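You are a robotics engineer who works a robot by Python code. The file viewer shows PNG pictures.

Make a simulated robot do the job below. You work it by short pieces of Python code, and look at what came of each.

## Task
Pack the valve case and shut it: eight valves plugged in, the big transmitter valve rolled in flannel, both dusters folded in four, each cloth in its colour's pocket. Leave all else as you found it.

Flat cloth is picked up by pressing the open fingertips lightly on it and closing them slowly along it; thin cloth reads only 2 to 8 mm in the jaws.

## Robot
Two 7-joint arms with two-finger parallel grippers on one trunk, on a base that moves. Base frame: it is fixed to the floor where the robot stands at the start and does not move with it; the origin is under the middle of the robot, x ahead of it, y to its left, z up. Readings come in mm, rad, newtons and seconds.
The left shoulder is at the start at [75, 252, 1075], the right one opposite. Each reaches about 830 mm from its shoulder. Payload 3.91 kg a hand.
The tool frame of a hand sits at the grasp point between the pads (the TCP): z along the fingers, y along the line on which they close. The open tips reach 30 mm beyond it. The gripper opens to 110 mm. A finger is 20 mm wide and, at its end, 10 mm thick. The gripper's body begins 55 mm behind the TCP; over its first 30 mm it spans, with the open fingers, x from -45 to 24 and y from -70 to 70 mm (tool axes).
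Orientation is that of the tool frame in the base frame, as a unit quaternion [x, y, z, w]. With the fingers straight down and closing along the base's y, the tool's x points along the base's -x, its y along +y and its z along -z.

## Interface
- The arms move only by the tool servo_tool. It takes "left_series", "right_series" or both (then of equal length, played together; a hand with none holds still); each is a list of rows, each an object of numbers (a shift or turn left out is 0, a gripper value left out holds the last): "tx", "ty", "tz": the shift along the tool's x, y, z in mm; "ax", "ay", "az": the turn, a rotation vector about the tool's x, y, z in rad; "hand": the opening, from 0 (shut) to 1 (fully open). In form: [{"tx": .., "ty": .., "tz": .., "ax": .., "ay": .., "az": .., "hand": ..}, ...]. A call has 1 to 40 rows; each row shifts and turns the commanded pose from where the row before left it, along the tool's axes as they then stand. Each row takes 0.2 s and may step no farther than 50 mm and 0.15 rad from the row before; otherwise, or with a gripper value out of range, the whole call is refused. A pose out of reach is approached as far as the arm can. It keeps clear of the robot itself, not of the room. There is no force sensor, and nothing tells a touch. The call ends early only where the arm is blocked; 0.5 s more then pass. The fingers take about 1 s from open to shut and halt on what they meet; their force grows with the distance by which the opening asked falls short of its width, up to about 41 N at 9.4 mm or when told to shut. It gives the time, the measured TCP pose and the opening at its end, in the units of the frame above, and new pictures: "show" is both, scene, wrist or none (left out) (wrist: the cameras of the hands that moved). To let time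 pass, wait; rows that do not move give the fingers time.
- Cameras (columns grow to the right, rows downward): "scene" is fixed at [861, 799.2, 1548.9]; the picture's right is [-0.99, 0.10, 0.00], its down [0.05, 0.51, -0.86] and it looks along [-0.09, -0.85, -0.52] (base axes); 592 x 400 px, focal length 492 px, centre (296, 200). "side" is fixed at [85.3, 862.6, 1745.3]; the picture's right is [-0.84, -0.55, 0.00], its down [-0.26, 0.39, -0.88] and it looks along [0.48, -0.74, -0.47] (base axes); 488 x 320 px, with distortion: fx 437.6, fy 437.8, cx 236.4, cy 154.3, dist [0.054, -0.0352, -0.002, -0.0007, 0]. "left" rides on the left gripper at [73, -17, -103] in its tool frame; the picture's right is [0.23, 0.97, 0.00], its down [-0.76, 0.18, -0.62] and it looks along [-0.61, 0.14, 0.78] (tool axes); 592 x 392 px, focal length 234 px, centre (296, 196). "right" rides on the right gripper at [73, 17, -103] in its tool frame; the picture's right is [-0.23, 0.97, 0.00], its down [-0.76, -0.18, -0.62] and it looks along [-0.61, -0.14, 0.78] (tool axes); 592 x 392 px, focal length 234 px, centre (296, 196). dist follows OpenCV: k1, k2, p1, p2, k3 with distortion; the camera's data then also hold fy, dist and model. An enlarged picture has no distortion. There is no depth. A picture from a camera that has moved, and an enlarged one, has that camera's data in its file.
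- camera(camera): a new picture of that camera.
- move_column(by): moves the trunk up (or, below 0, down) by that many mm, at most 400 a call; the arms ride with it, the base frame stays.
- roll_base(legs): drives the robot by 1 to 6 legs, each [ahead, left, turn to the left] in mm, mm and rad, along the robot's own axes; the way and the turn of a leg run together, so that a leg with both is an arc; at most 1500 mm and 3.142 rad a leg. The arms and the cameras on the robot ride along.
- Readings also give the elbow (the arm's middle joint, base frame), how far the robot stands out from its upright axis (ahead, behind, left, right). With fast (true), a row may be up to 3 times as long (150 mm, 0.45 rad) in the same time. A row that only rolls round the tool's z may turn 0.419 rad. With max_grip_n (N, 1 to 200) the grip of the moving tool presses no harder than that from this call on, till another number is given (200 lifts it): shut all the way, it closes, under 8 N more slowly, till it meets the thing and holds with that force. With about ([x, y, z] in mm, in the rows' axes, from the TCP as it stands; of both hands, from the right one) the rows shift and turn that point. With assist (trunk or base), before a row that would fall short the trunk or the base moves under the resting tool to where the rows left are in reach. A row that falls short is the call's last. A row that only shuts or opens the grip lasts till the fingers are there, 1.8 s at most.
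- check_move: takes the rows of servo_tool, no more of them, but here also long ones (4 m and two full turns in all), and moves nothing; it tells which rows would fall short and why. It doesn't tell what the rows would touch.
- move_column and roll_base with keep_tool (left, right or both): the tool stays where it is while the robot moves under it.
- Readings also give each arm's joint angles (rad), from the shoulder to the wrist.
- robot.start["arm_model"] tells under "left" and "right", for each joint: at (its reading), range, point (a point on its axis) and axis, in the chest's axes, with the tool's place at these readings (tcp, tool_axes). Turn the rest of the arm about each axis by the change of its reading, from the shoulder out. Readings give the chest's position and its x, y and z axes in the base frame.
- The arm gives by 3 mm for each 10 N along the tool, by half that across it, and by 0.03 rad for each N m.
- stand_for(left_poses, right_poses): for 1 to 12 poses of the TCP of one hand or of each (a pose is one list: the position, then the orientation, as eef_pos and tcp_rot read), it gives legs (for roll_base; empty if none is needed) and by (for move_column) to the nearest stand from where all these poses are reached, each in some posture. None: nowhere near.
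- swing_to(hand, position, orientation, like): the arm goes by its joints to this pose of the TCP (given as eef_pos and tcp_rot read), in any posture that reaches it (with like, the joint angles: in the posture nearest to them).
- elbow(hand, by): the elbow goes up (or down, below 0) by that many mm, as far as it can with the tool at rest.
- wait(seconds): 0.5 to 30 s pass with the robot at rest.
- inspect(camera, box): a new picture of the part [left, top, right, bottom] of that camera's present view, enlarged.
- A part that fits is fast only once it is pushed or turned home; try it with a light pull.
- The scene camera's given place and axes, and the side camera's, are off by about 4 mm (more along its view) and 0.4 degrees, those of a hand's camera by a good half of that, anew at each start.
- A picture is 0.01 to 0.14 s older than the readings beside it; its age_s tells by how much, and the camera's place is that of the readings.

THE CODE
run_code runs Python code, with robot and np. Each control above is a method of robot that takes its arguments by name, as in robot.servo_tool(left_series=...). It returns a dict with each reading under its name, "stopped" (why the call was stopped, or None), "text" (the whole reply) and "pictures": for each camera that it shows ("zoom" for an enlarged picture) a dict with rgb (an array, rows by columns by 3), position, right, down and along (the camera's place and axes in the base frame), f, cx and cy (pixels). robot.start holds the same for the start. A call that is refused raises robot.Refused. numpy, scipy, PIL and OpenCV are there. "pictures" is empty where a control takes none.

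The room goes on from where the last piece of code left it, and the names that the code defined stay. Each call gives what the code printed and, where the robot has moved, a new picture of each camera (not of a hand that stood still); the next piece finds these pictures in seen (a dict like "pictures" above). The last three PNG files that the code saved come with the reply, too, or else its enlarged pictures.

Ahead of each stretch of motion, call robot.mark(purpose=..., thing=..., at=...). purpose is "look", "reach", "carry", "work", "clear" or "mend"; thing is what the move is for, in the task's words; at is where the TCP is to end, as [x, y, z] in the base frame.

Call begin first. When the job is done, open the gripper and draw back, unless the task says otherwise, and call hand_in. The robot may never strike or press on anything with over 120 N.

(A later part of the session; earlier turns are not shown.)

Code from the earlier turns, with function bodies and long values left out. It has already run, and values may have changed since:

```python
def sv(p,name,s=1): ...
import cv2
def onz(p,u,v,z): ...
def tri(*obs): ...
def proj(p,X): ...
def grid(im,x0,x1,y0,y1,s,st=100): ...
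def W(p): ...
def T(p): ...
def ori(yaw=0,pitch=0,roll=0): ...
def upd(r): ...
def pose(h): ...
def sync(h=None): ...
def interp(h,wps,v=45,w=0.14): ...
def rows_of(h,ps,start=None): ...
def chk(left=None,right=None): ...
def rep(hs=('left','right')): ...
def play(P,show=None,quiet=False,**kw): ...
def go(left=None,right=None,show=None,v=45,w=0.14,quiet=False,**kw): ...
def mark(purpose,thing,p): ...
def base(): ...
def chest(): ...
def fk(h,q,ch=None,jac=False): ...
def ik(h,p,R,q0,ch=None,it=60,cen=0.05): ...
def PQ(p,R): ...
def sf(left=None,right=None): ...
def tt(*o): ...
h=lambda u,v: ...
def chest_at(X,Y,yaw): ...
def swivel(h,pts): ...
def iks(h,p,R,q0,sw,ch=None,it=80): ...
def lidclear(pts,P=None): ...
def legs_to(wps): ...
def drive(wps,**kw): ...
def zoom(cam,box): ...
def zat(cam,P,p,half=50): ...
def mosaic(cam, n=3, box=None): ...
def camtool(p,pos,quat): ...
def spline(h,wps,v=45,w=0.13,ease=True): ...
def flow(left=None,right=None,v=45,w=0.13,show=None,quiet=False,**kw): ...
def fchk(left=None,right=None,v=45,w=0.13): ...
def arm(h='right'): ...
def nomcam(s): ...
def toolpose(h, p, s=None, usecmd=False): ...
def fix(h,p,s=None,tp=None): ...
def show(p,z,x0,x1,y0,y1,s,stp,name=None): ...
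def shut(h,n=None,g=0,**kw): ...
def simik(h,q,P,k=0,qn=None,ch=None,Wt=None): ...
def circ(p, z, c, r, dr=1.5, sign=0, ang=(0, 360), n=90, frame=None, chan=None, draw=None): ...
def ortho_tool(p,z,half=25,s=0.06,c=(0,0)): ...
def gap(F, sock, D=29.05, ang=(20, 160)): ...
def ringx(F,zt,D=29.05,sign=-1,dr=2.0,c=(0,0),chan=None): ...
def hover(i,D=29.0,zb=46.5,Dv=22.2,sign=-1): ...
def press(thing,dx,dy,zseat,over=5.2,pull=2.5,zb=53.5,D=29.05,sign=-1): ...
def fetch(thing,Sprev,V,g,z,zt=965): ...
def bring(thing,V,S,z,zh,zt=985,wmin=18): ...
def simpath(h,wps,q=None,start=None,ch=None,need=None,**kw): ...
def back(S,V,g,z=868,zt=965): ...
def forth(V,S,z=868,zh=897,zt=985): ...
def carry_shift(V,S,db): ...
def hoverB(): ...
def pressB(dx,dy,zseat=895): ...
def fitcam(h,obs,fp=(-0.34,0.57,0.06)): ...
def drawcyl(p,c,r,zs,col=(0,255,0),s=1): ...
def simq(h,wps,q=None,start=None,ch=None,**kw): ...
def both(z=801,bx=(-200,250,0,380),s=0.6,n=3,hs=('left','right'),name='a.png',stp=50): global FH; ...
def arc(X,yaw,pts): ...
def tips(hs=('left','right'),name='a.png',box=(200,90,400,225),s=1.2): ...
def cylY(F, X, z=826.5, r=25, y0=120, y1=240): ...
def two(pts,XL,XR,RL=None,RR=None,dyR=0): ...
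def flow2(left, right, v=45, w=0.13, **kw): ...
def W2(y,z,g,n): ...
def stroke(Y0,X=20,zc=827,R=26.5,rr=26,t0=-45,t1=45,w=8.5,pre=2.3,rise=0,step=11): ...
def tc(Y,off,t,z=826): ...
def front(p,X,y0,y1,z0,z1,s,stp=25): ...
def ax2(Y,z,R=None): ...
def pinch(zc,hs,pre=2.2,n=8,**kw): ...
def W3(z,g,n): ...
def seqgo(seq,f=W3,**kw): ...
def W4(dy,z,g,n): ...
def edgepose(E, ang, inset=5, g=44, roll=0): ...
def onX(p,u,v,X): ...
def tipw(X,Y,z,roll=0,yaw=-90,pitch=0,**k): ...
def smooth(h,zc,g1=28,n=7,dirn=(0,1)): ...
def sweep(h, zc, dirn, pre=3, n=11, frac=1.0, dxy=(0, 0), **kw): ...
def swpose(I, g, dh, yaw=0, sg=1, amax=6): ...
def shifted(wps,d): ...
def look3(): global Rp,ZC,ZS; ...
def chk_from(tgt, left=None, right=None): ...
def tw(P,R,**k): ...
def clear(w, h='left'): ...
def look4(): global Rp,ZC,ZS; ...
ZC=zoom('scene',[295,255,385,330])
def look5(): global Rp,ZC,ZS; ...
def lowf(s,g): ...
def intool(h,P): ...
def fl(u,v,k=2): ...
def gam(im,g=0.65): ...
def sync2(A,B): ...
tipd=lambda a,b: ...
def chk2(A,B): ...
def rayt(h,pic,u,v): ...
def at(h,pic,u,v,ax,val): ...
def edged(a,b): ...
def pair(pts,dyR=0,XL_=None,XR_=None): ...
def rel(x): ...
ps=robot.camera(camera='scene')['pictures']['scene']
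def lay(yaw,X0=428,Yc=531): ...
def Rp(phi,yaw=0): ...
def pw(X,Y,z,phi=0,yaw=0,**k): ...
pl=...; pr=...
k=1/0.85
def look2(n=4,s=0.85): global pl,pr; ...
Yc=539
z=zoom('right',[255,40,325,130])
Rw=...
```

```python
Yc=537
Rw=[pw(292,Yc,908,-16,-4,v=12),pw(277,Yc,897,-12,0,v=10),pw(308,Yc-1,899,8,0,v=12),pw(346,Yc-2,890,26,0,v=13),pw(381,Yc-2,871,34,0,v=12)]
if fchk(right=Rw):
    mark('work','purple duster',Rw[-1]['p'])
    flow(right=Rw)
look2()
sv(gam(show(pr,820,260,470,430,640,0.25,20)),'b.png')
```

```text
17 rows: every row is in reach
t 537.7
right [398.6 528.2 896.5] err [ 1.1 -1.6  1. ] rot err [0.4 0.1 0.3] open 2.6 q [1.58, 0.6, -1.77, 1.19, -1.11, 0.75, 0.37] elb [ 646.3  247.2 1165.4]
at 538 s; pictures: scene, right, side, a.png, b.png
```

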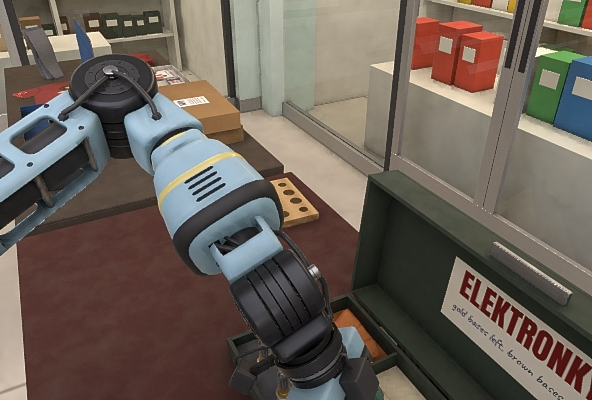

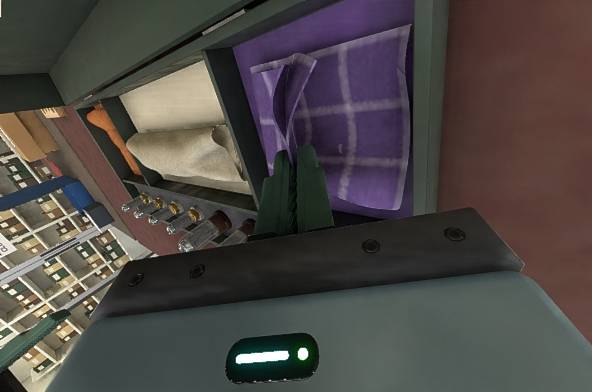

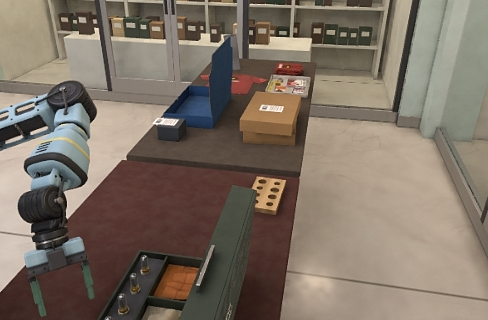

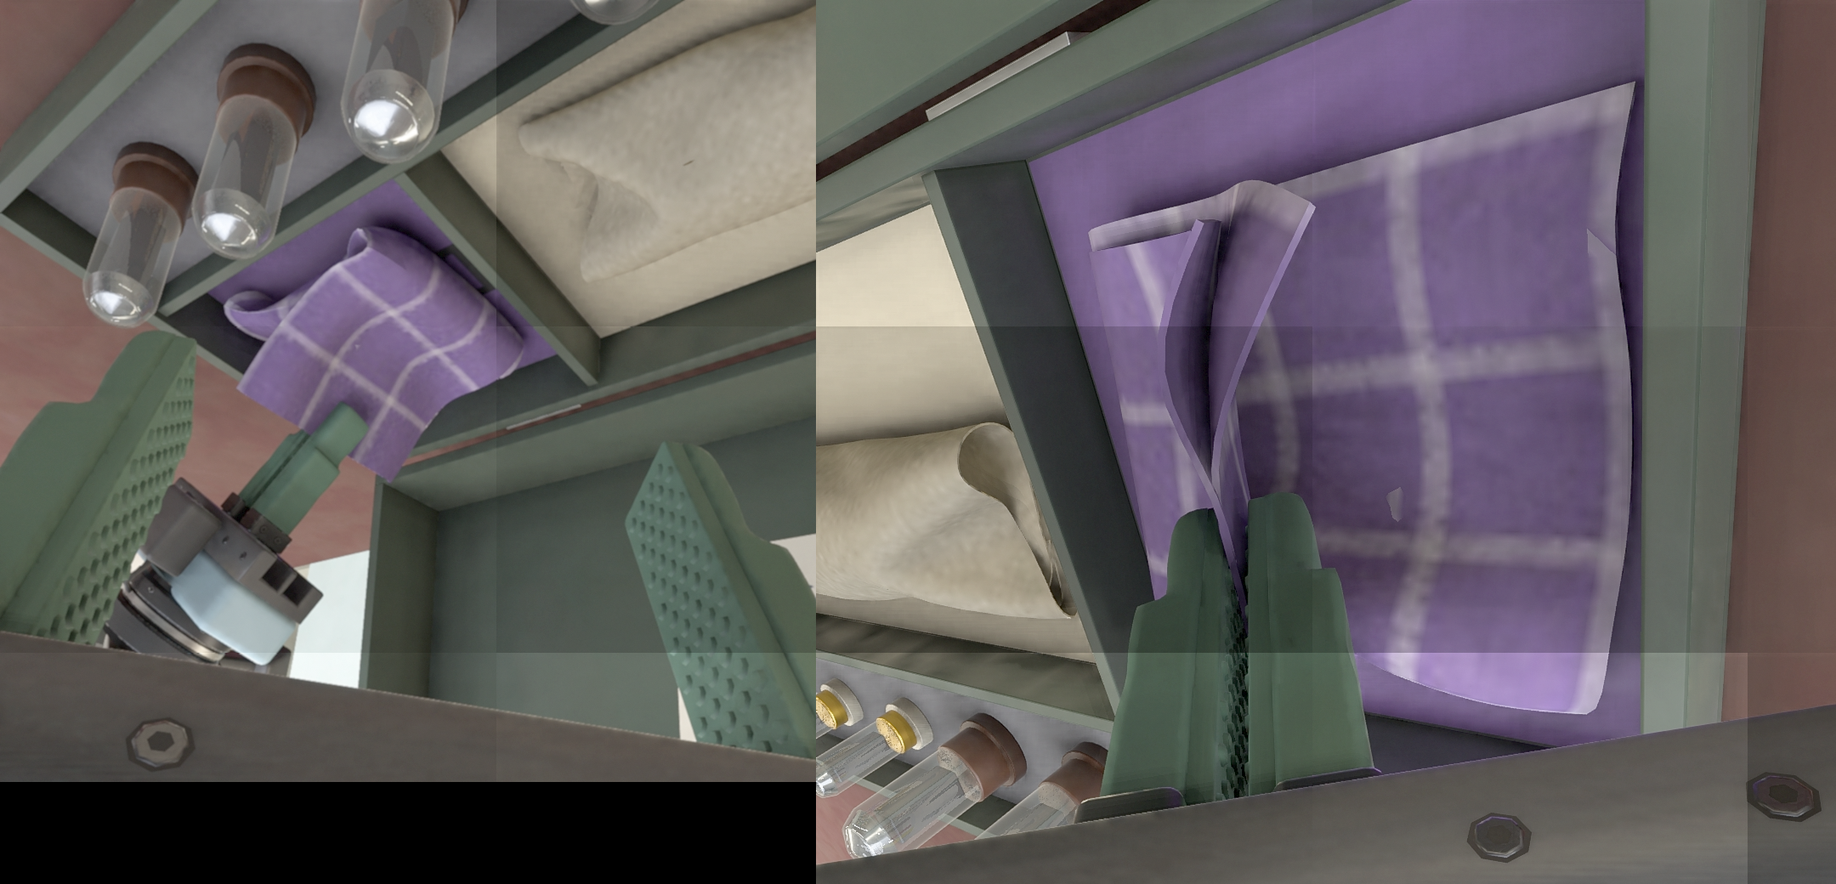

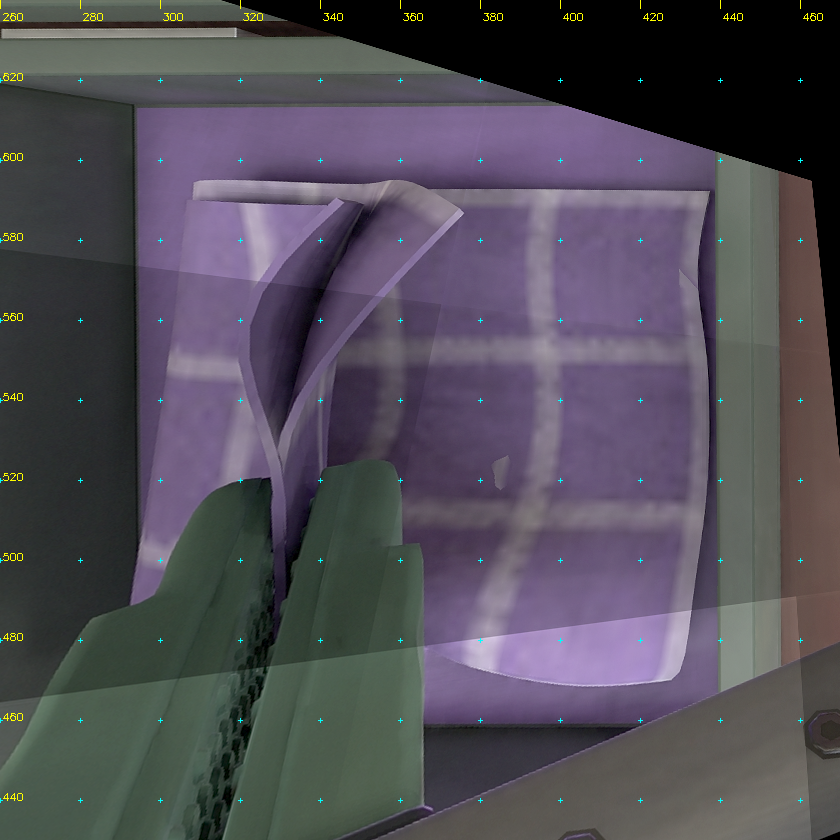

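```python
c1,e1=tt((pl,390*k,481*k),(pr,497*k,206*k));c2,e2=tt((pl,390*k,481*k),(pr,382*k,221*k));print(c1,e1,c2,e2)
p,R=pose('right');tip=p+30*R[:,2];print('tip',tip)
n=R[:,1]
def onplane(pic,u,v,P,n):
    a=T(onz(pic,u,v,800));c=T(pic['position']);d=a-c;return c+d*((P-c)@n)/(d@n)
for uv in[(237,387),(300,428),(352,458),(390,481)]: print(uv,onplane(pl,uv[0]*k,uv[1]*k,tip,n))
z=zoom('left',[225,85,335,185]);sv(gam(z['rgb']),'b.png',1.5)
```

```text
[408.1 589.9 878.5] [4.8, 4.8] [398.2 587.2 885.6] [0.8, 0.8]
tip [382.1 533.5 872.1]
(237, 387) [395.6 470.3 891.1]
(300, 428) [395.3 512.  891.3]
(352, 458) [394.  550.  889.9]
(390, 481) [393.2 581.3 889.3]
at 538 s; pictures: b.png
```

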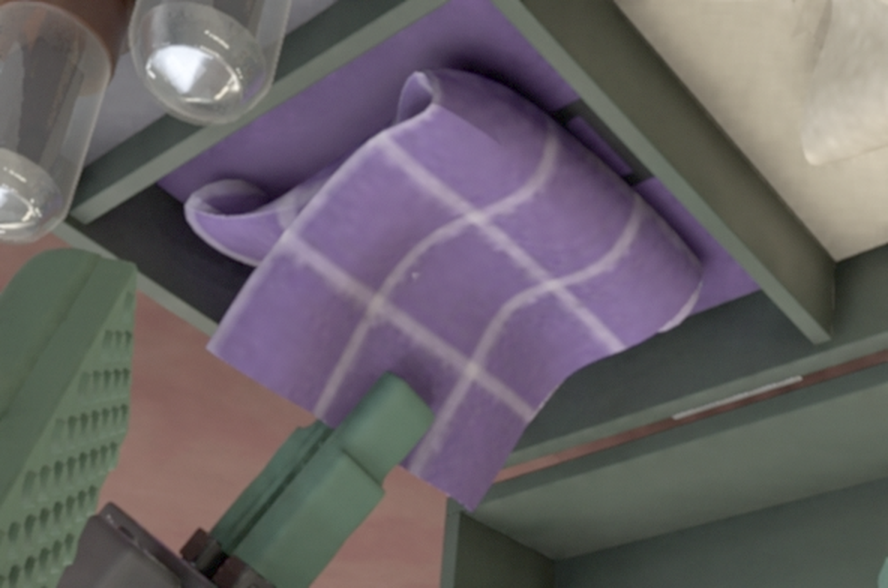

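```python
Rw=[pw(397,537,859,36,0,v=9),pw(409,538,846,36,0,v=8)]
mark('work','purple duster',Rw[-1]['p'])
flow(right=Rw)
look2()
sv(gam(show(pr,820,260,470,430,640,0.25,20)),'b.png')
sv(gam(show(pl,828,260,470,430,640,0.25,20)),'c.png')
```

```text
t 539.6
right [426.4 531.9 870.5] err [ 0.1 -0.8  0.6] rot err [ 0.1 -0.3  0.2] open 2.6 q [1.49, 0.61, -1.7, 1.09, -1.03, 0.78, 0.2] elb [ 652.1  238.3 1146. ]
at 540 s; pictures: scene, right, side, a.png, b.png, c.png
```

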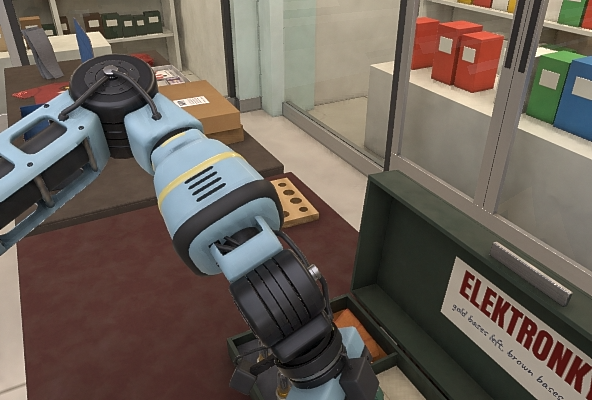

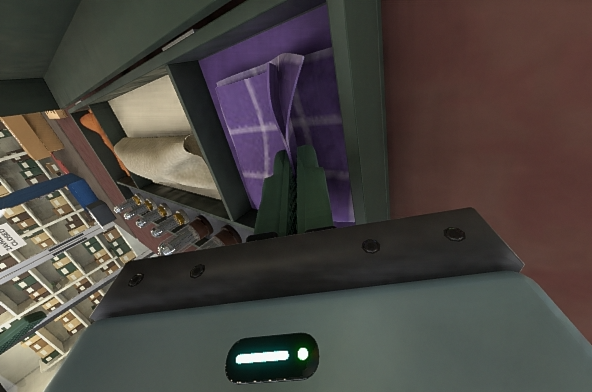

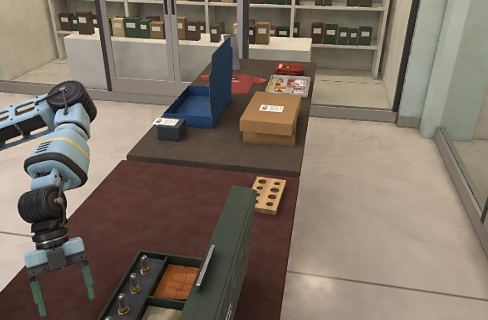

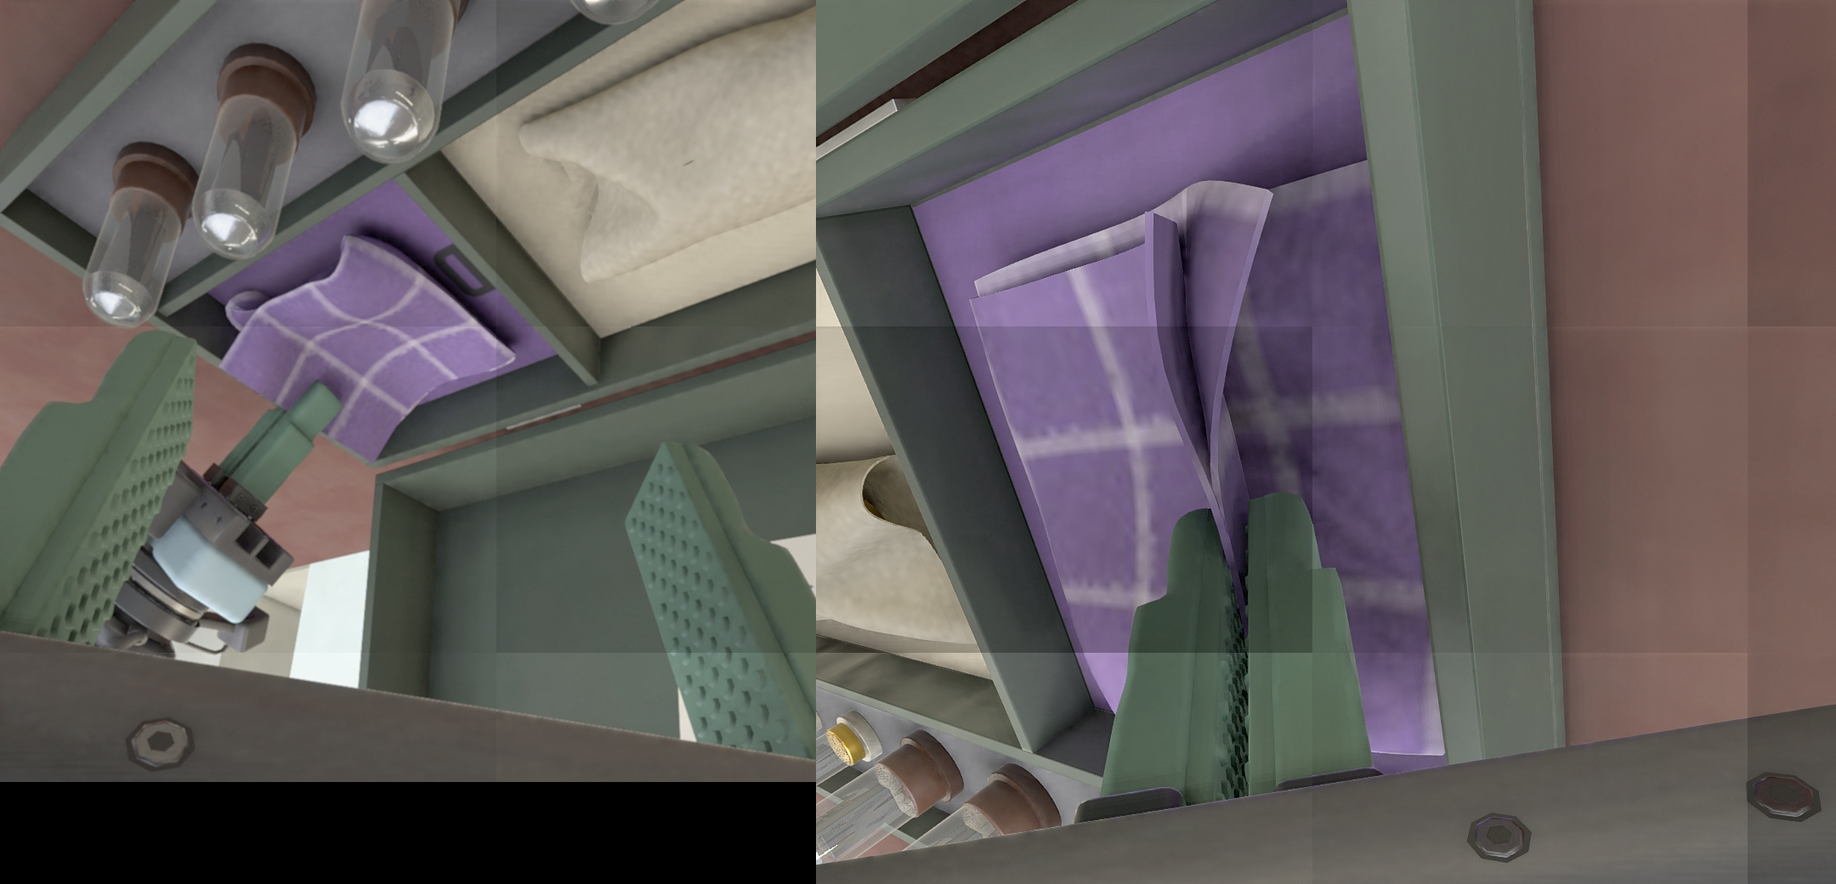

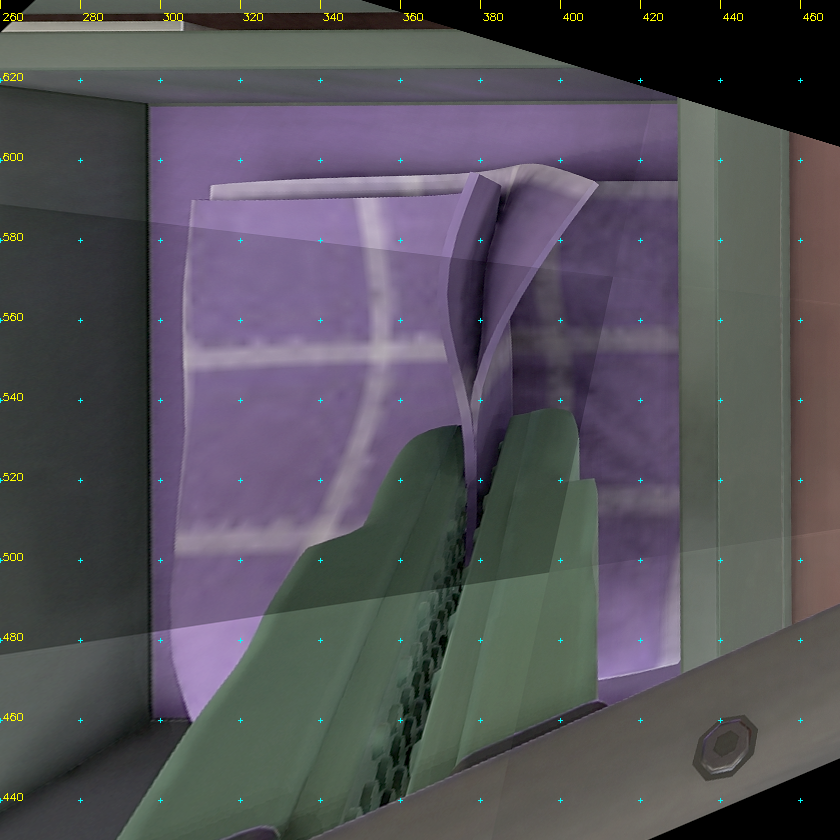

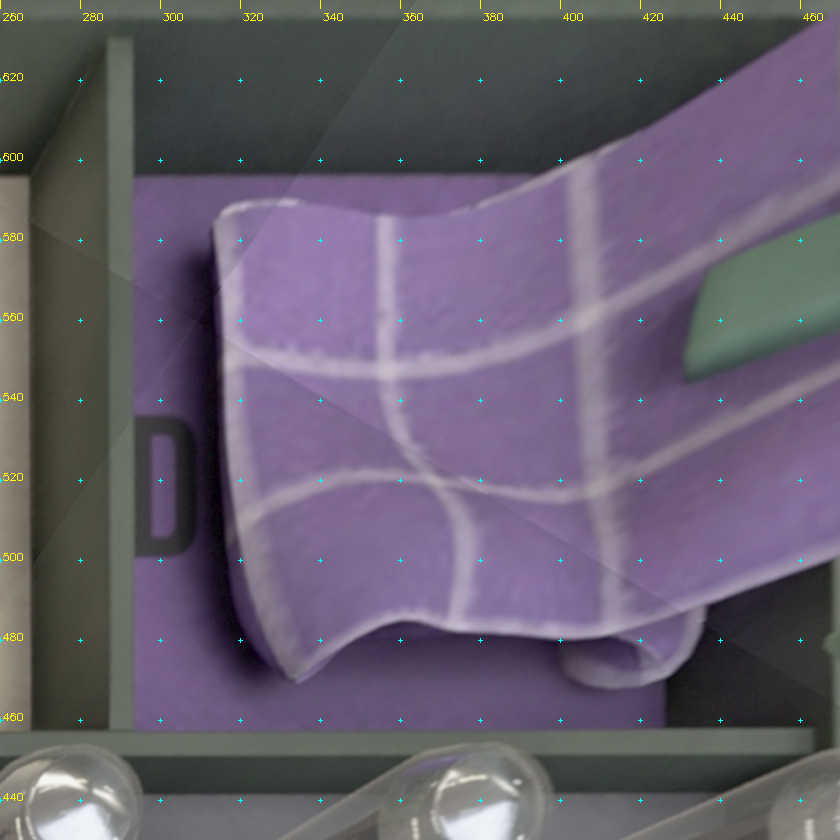

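```python
Rw=[pw(408,538,847,36,0,g=13,n=3),pw(417,537,859,36,0,g=14,v=7),pw(429,535,876,36,0,g=16,v=9),pw(450,530,925,28,0,g=24,v=20),pw(470,520,985,18,0,g=30,v=25)]
if fchk(right=Rw):
    mark('clear','purple duster',Rw[-1]['p'])
    flow(right=Rw)
look2()
sv(gam(show(pr,824,260,470,430,640,0.25,20)),'b.png')
sv(gam(show(pl,824,260,470,430,640,0.25,20)),'c.png')
```

```text
13 rows: every row is in reach
t 543.5
right [ 480.   511.8 1014.2] err [ 0.9 -3.   1.1] rot err [-0.3  0.1 -0.2] open 29.9 q [1.93, 0.76, -1.9, 1.43, -1.28, 1.02, 0.61] elb [ 693.6  222.1 1257.8]
at 543 s; pictures: scene, right, side, a.png, b.png, c.png
```

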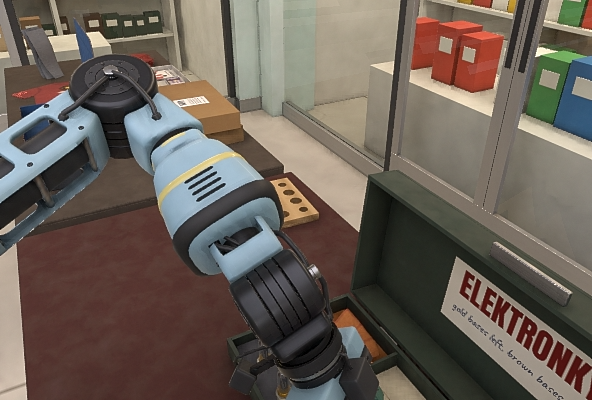

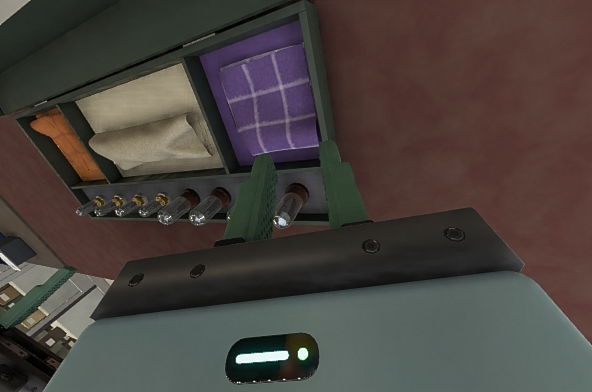

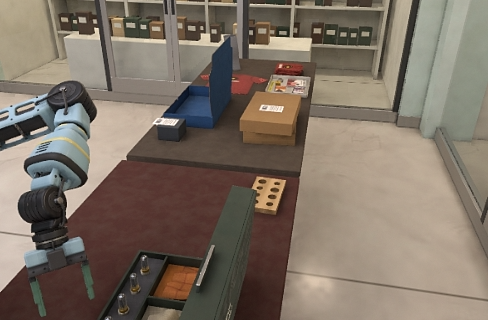

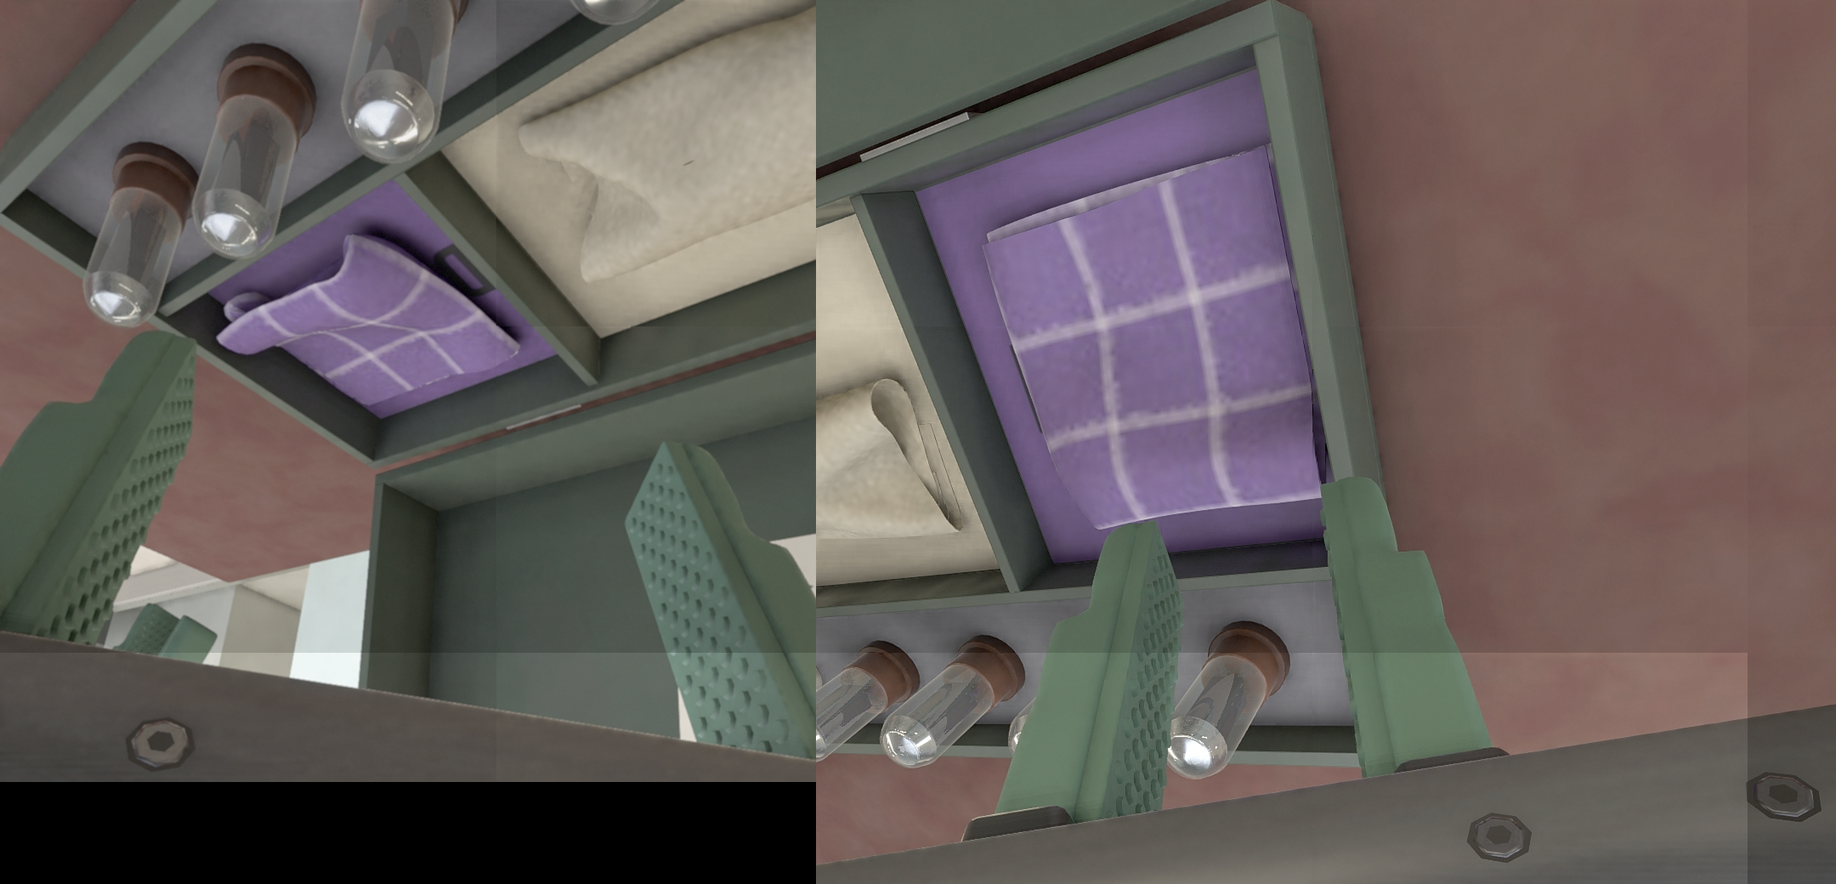

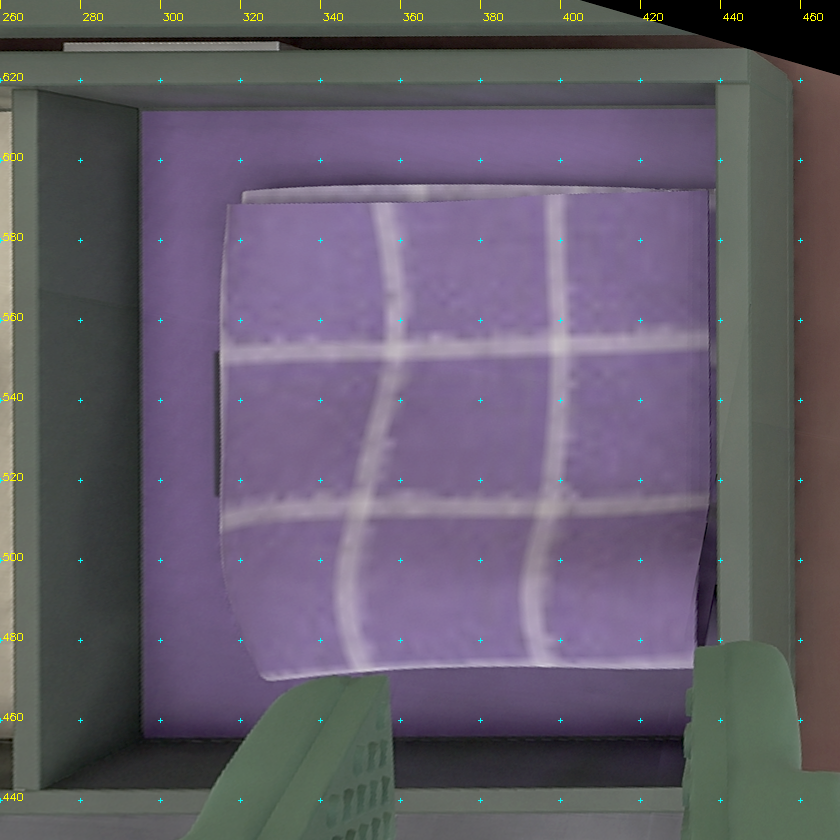

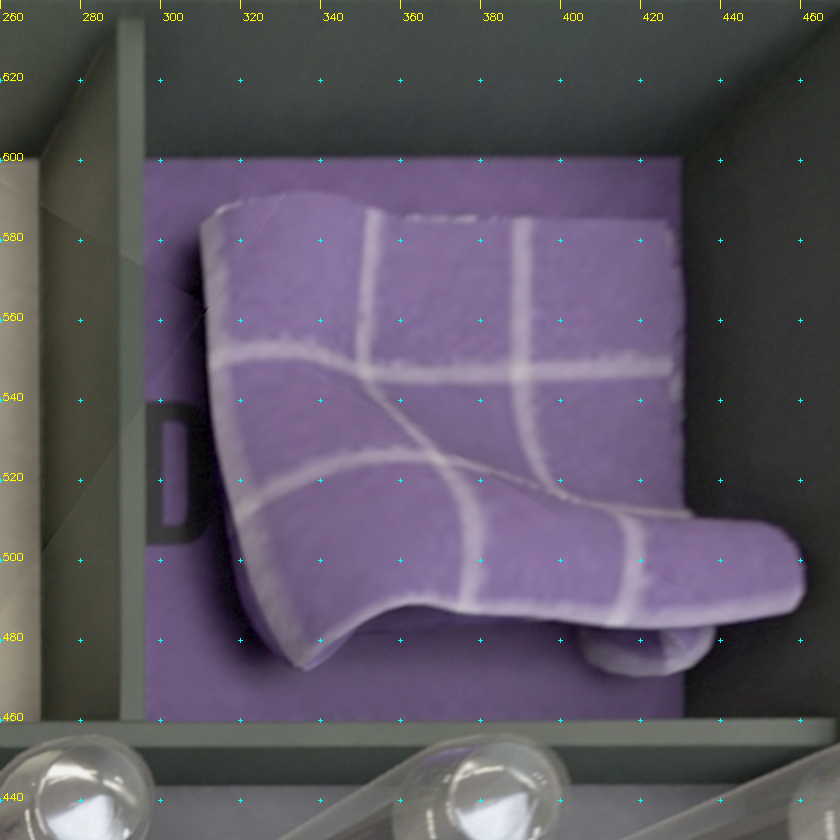

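```python
z1=zoom('side',[140,245,225,320]);z2=zoom('right',[10,90,130,200]);z3=zoom('scene',[290,290,400,390])
sv(gam(z1['rgb']),'a.png',2);sv(gam(z2['rgb']),'b.png',2);sv(gam(z3['rgb']),'c.png',2)
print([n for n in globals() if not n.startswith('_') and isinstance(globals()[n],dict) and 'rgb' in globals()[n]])
```

```text
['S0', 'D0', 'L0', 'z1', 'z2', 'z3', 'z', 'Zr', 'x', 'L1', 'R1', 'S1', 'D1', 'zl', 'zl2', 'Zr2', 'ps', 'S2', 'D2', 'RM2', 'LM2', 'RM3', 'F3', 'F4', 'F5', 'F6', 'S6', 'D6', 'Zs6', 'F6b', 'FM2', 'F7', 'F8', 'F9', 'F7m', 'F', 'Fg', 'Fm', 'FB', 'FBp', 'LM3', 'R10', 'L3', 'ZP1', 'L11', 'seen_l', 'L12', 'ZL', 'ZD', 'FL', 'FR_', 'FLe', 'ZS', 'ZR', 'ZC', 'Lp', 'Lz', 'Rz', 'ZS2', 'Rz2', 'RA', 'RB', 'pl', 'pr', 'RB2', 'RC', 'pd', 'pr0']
at 543 s; pictures: a.png, b.png, c.png
```

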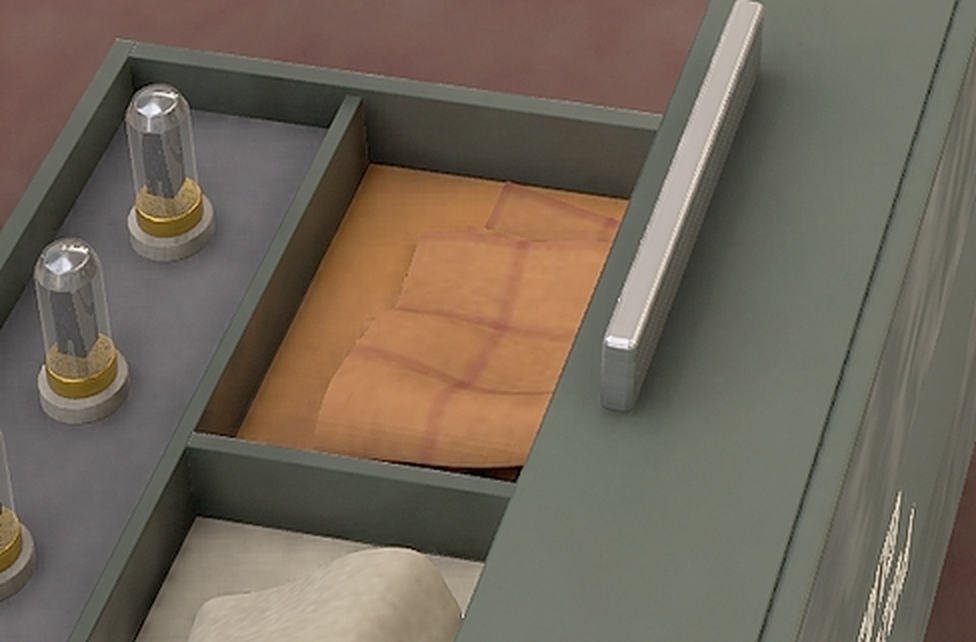

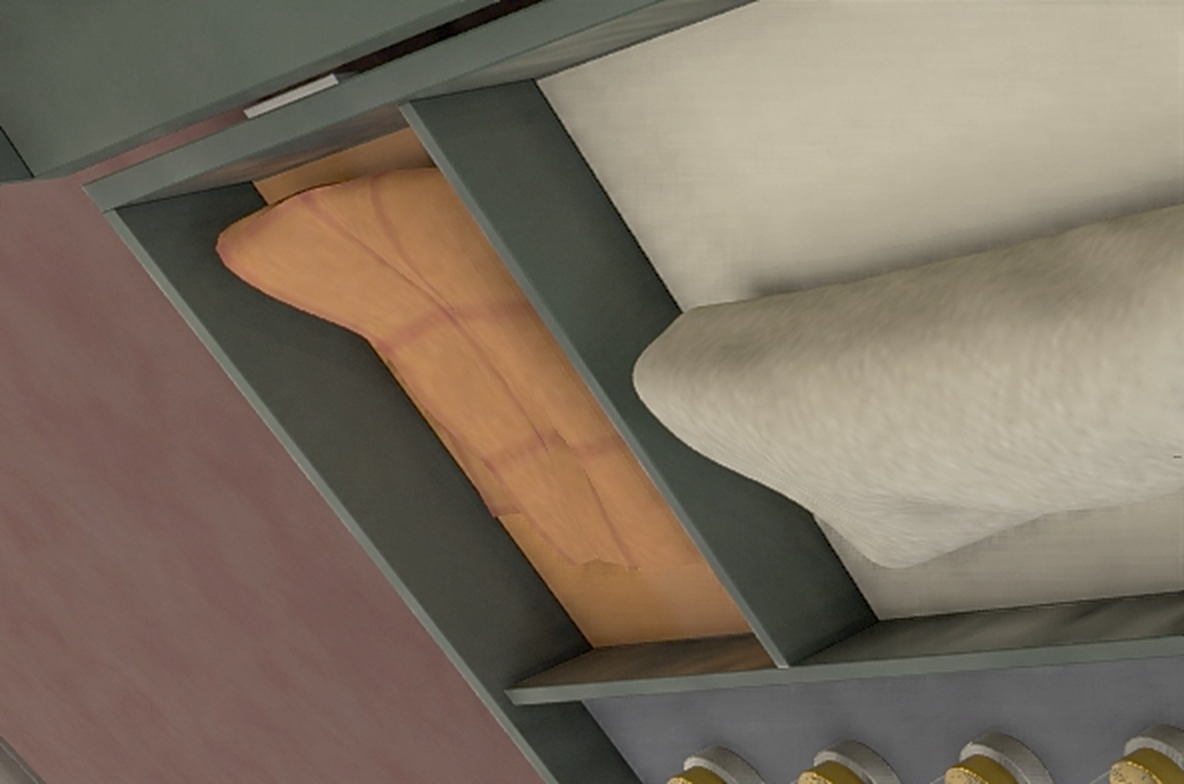

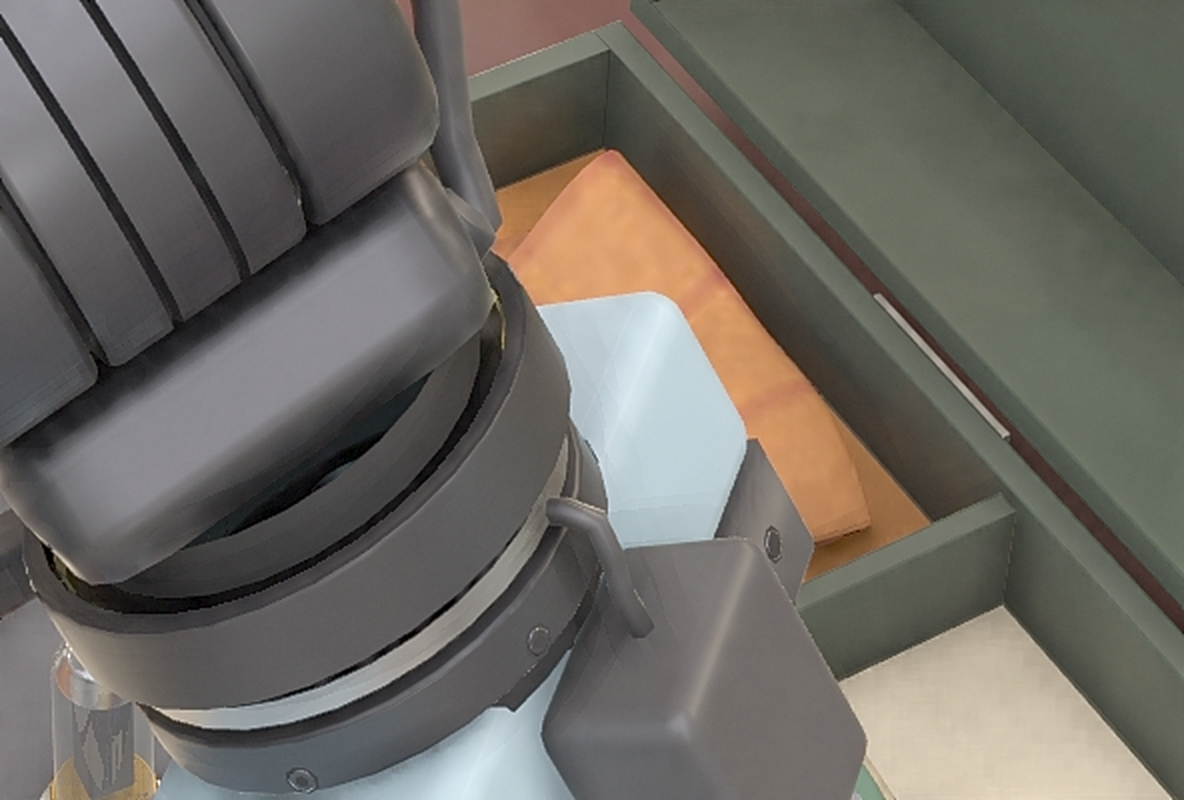

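```python
names=['ZS','ZS2','ZC','ZD','ZL','ZR','Lz','Rz','Rz2','FL','FLe','Lp','Zs6','RA','RB','RC']
ims=[]
for n in names:
    im=cv2.resize(globals()[n]['rgb'],(440,290)).copy();cv2.putText(im,n,(5,25),0,0.9,(255,255,0),2);ims.append(im)
sv(np.vstack([np.hstack(ims[i:i+4]) for i in range(0,16,4)]),'a.png')
sv(gam(show(ps,822,-230,-20,430,640,0.25,20)),'b.png')
```

```text
at 543 s; pictures: a.png, b.png
```

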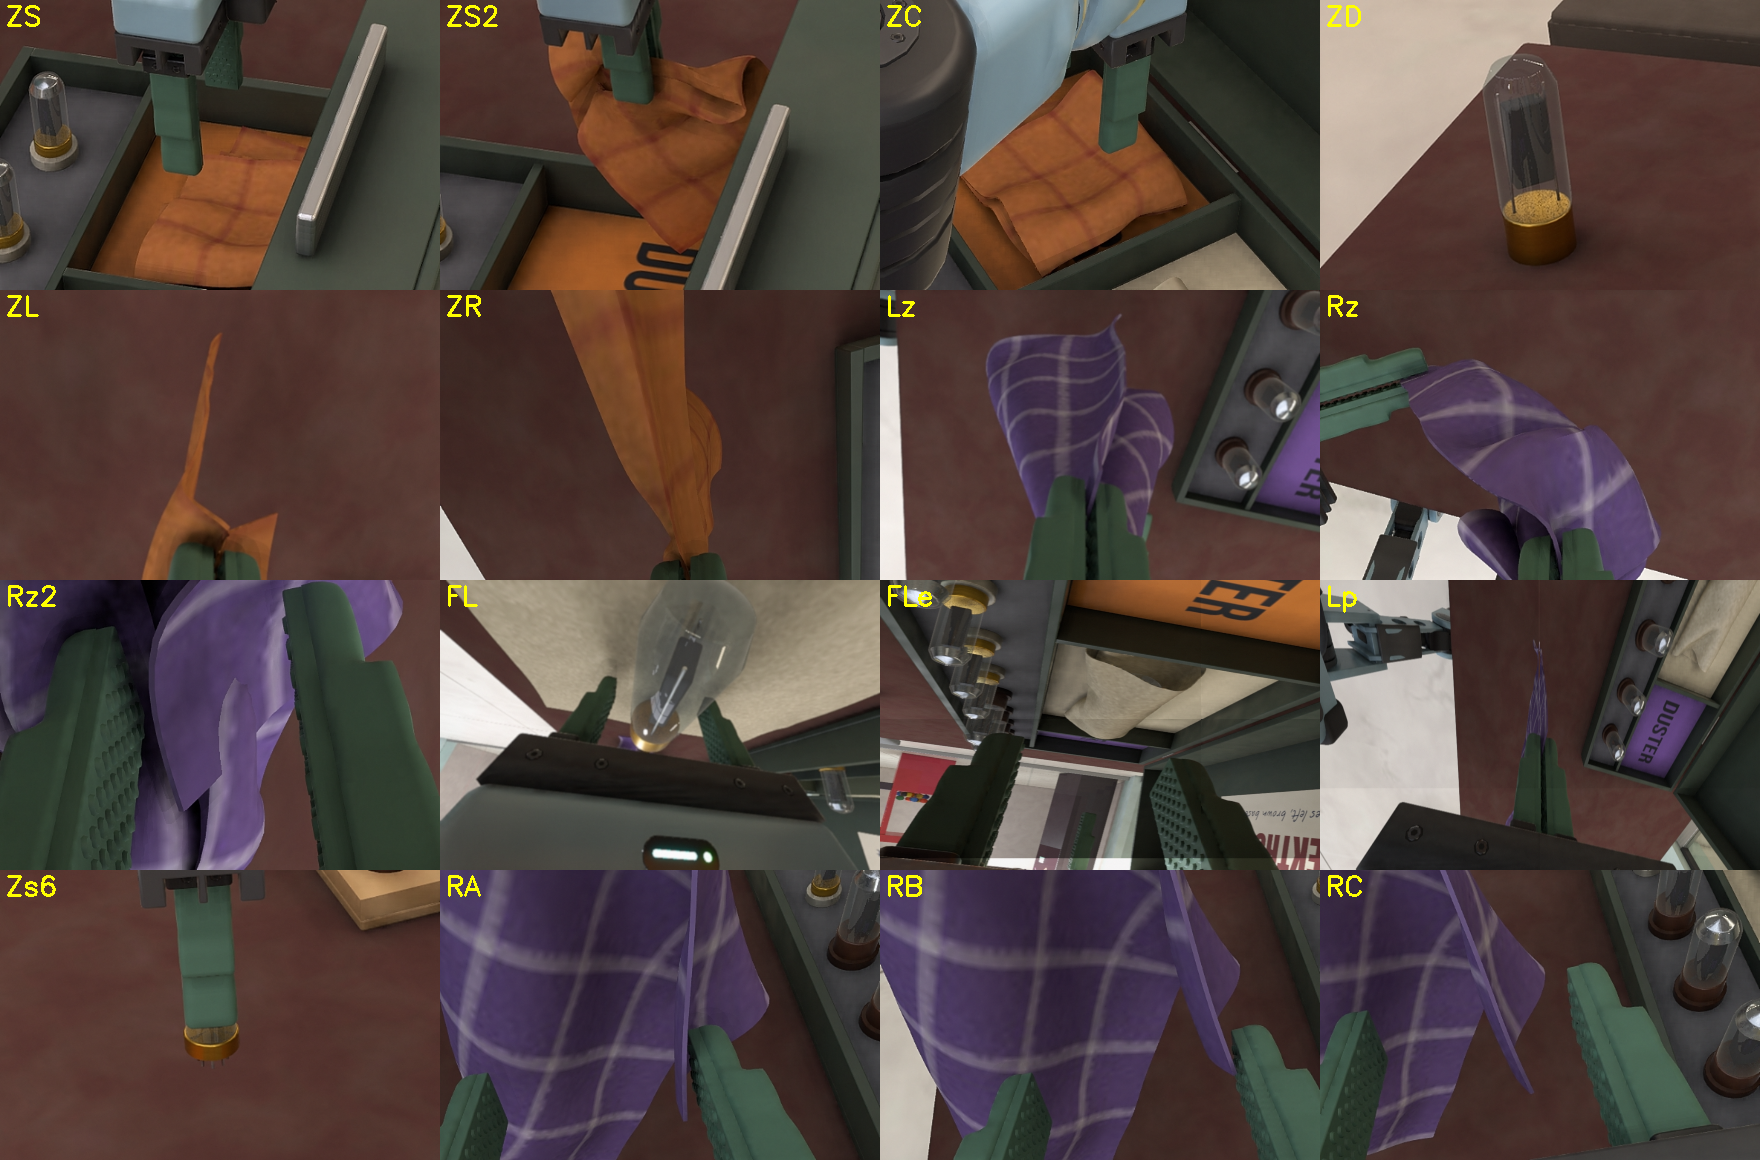

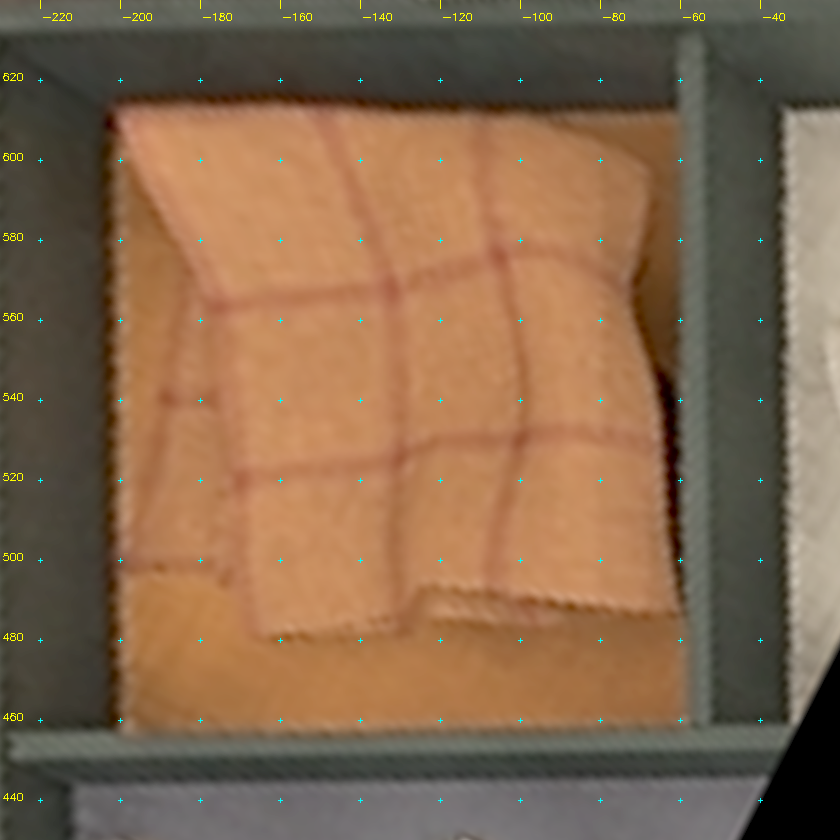

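```python
sv(gam(ZC['rgb']),'a.png',2.2)
sv(np.hstack([gam(show(z1,818,-230,-20,430,640,0.25,20)),gam(show(ZC,818,-230,-20,430,640,0.25,20))]),'b.png')
z4=zoom('side',[165,268,200,298]);im=z4['rgb'].astype(float);im=np.clip((im-im.mean((0,1)))*3+128,0,255).astype(np.uint8);sv(im,'c.png',2.5)
```

```text
at 543 s; pictures: a.png, b.png, c.png
```

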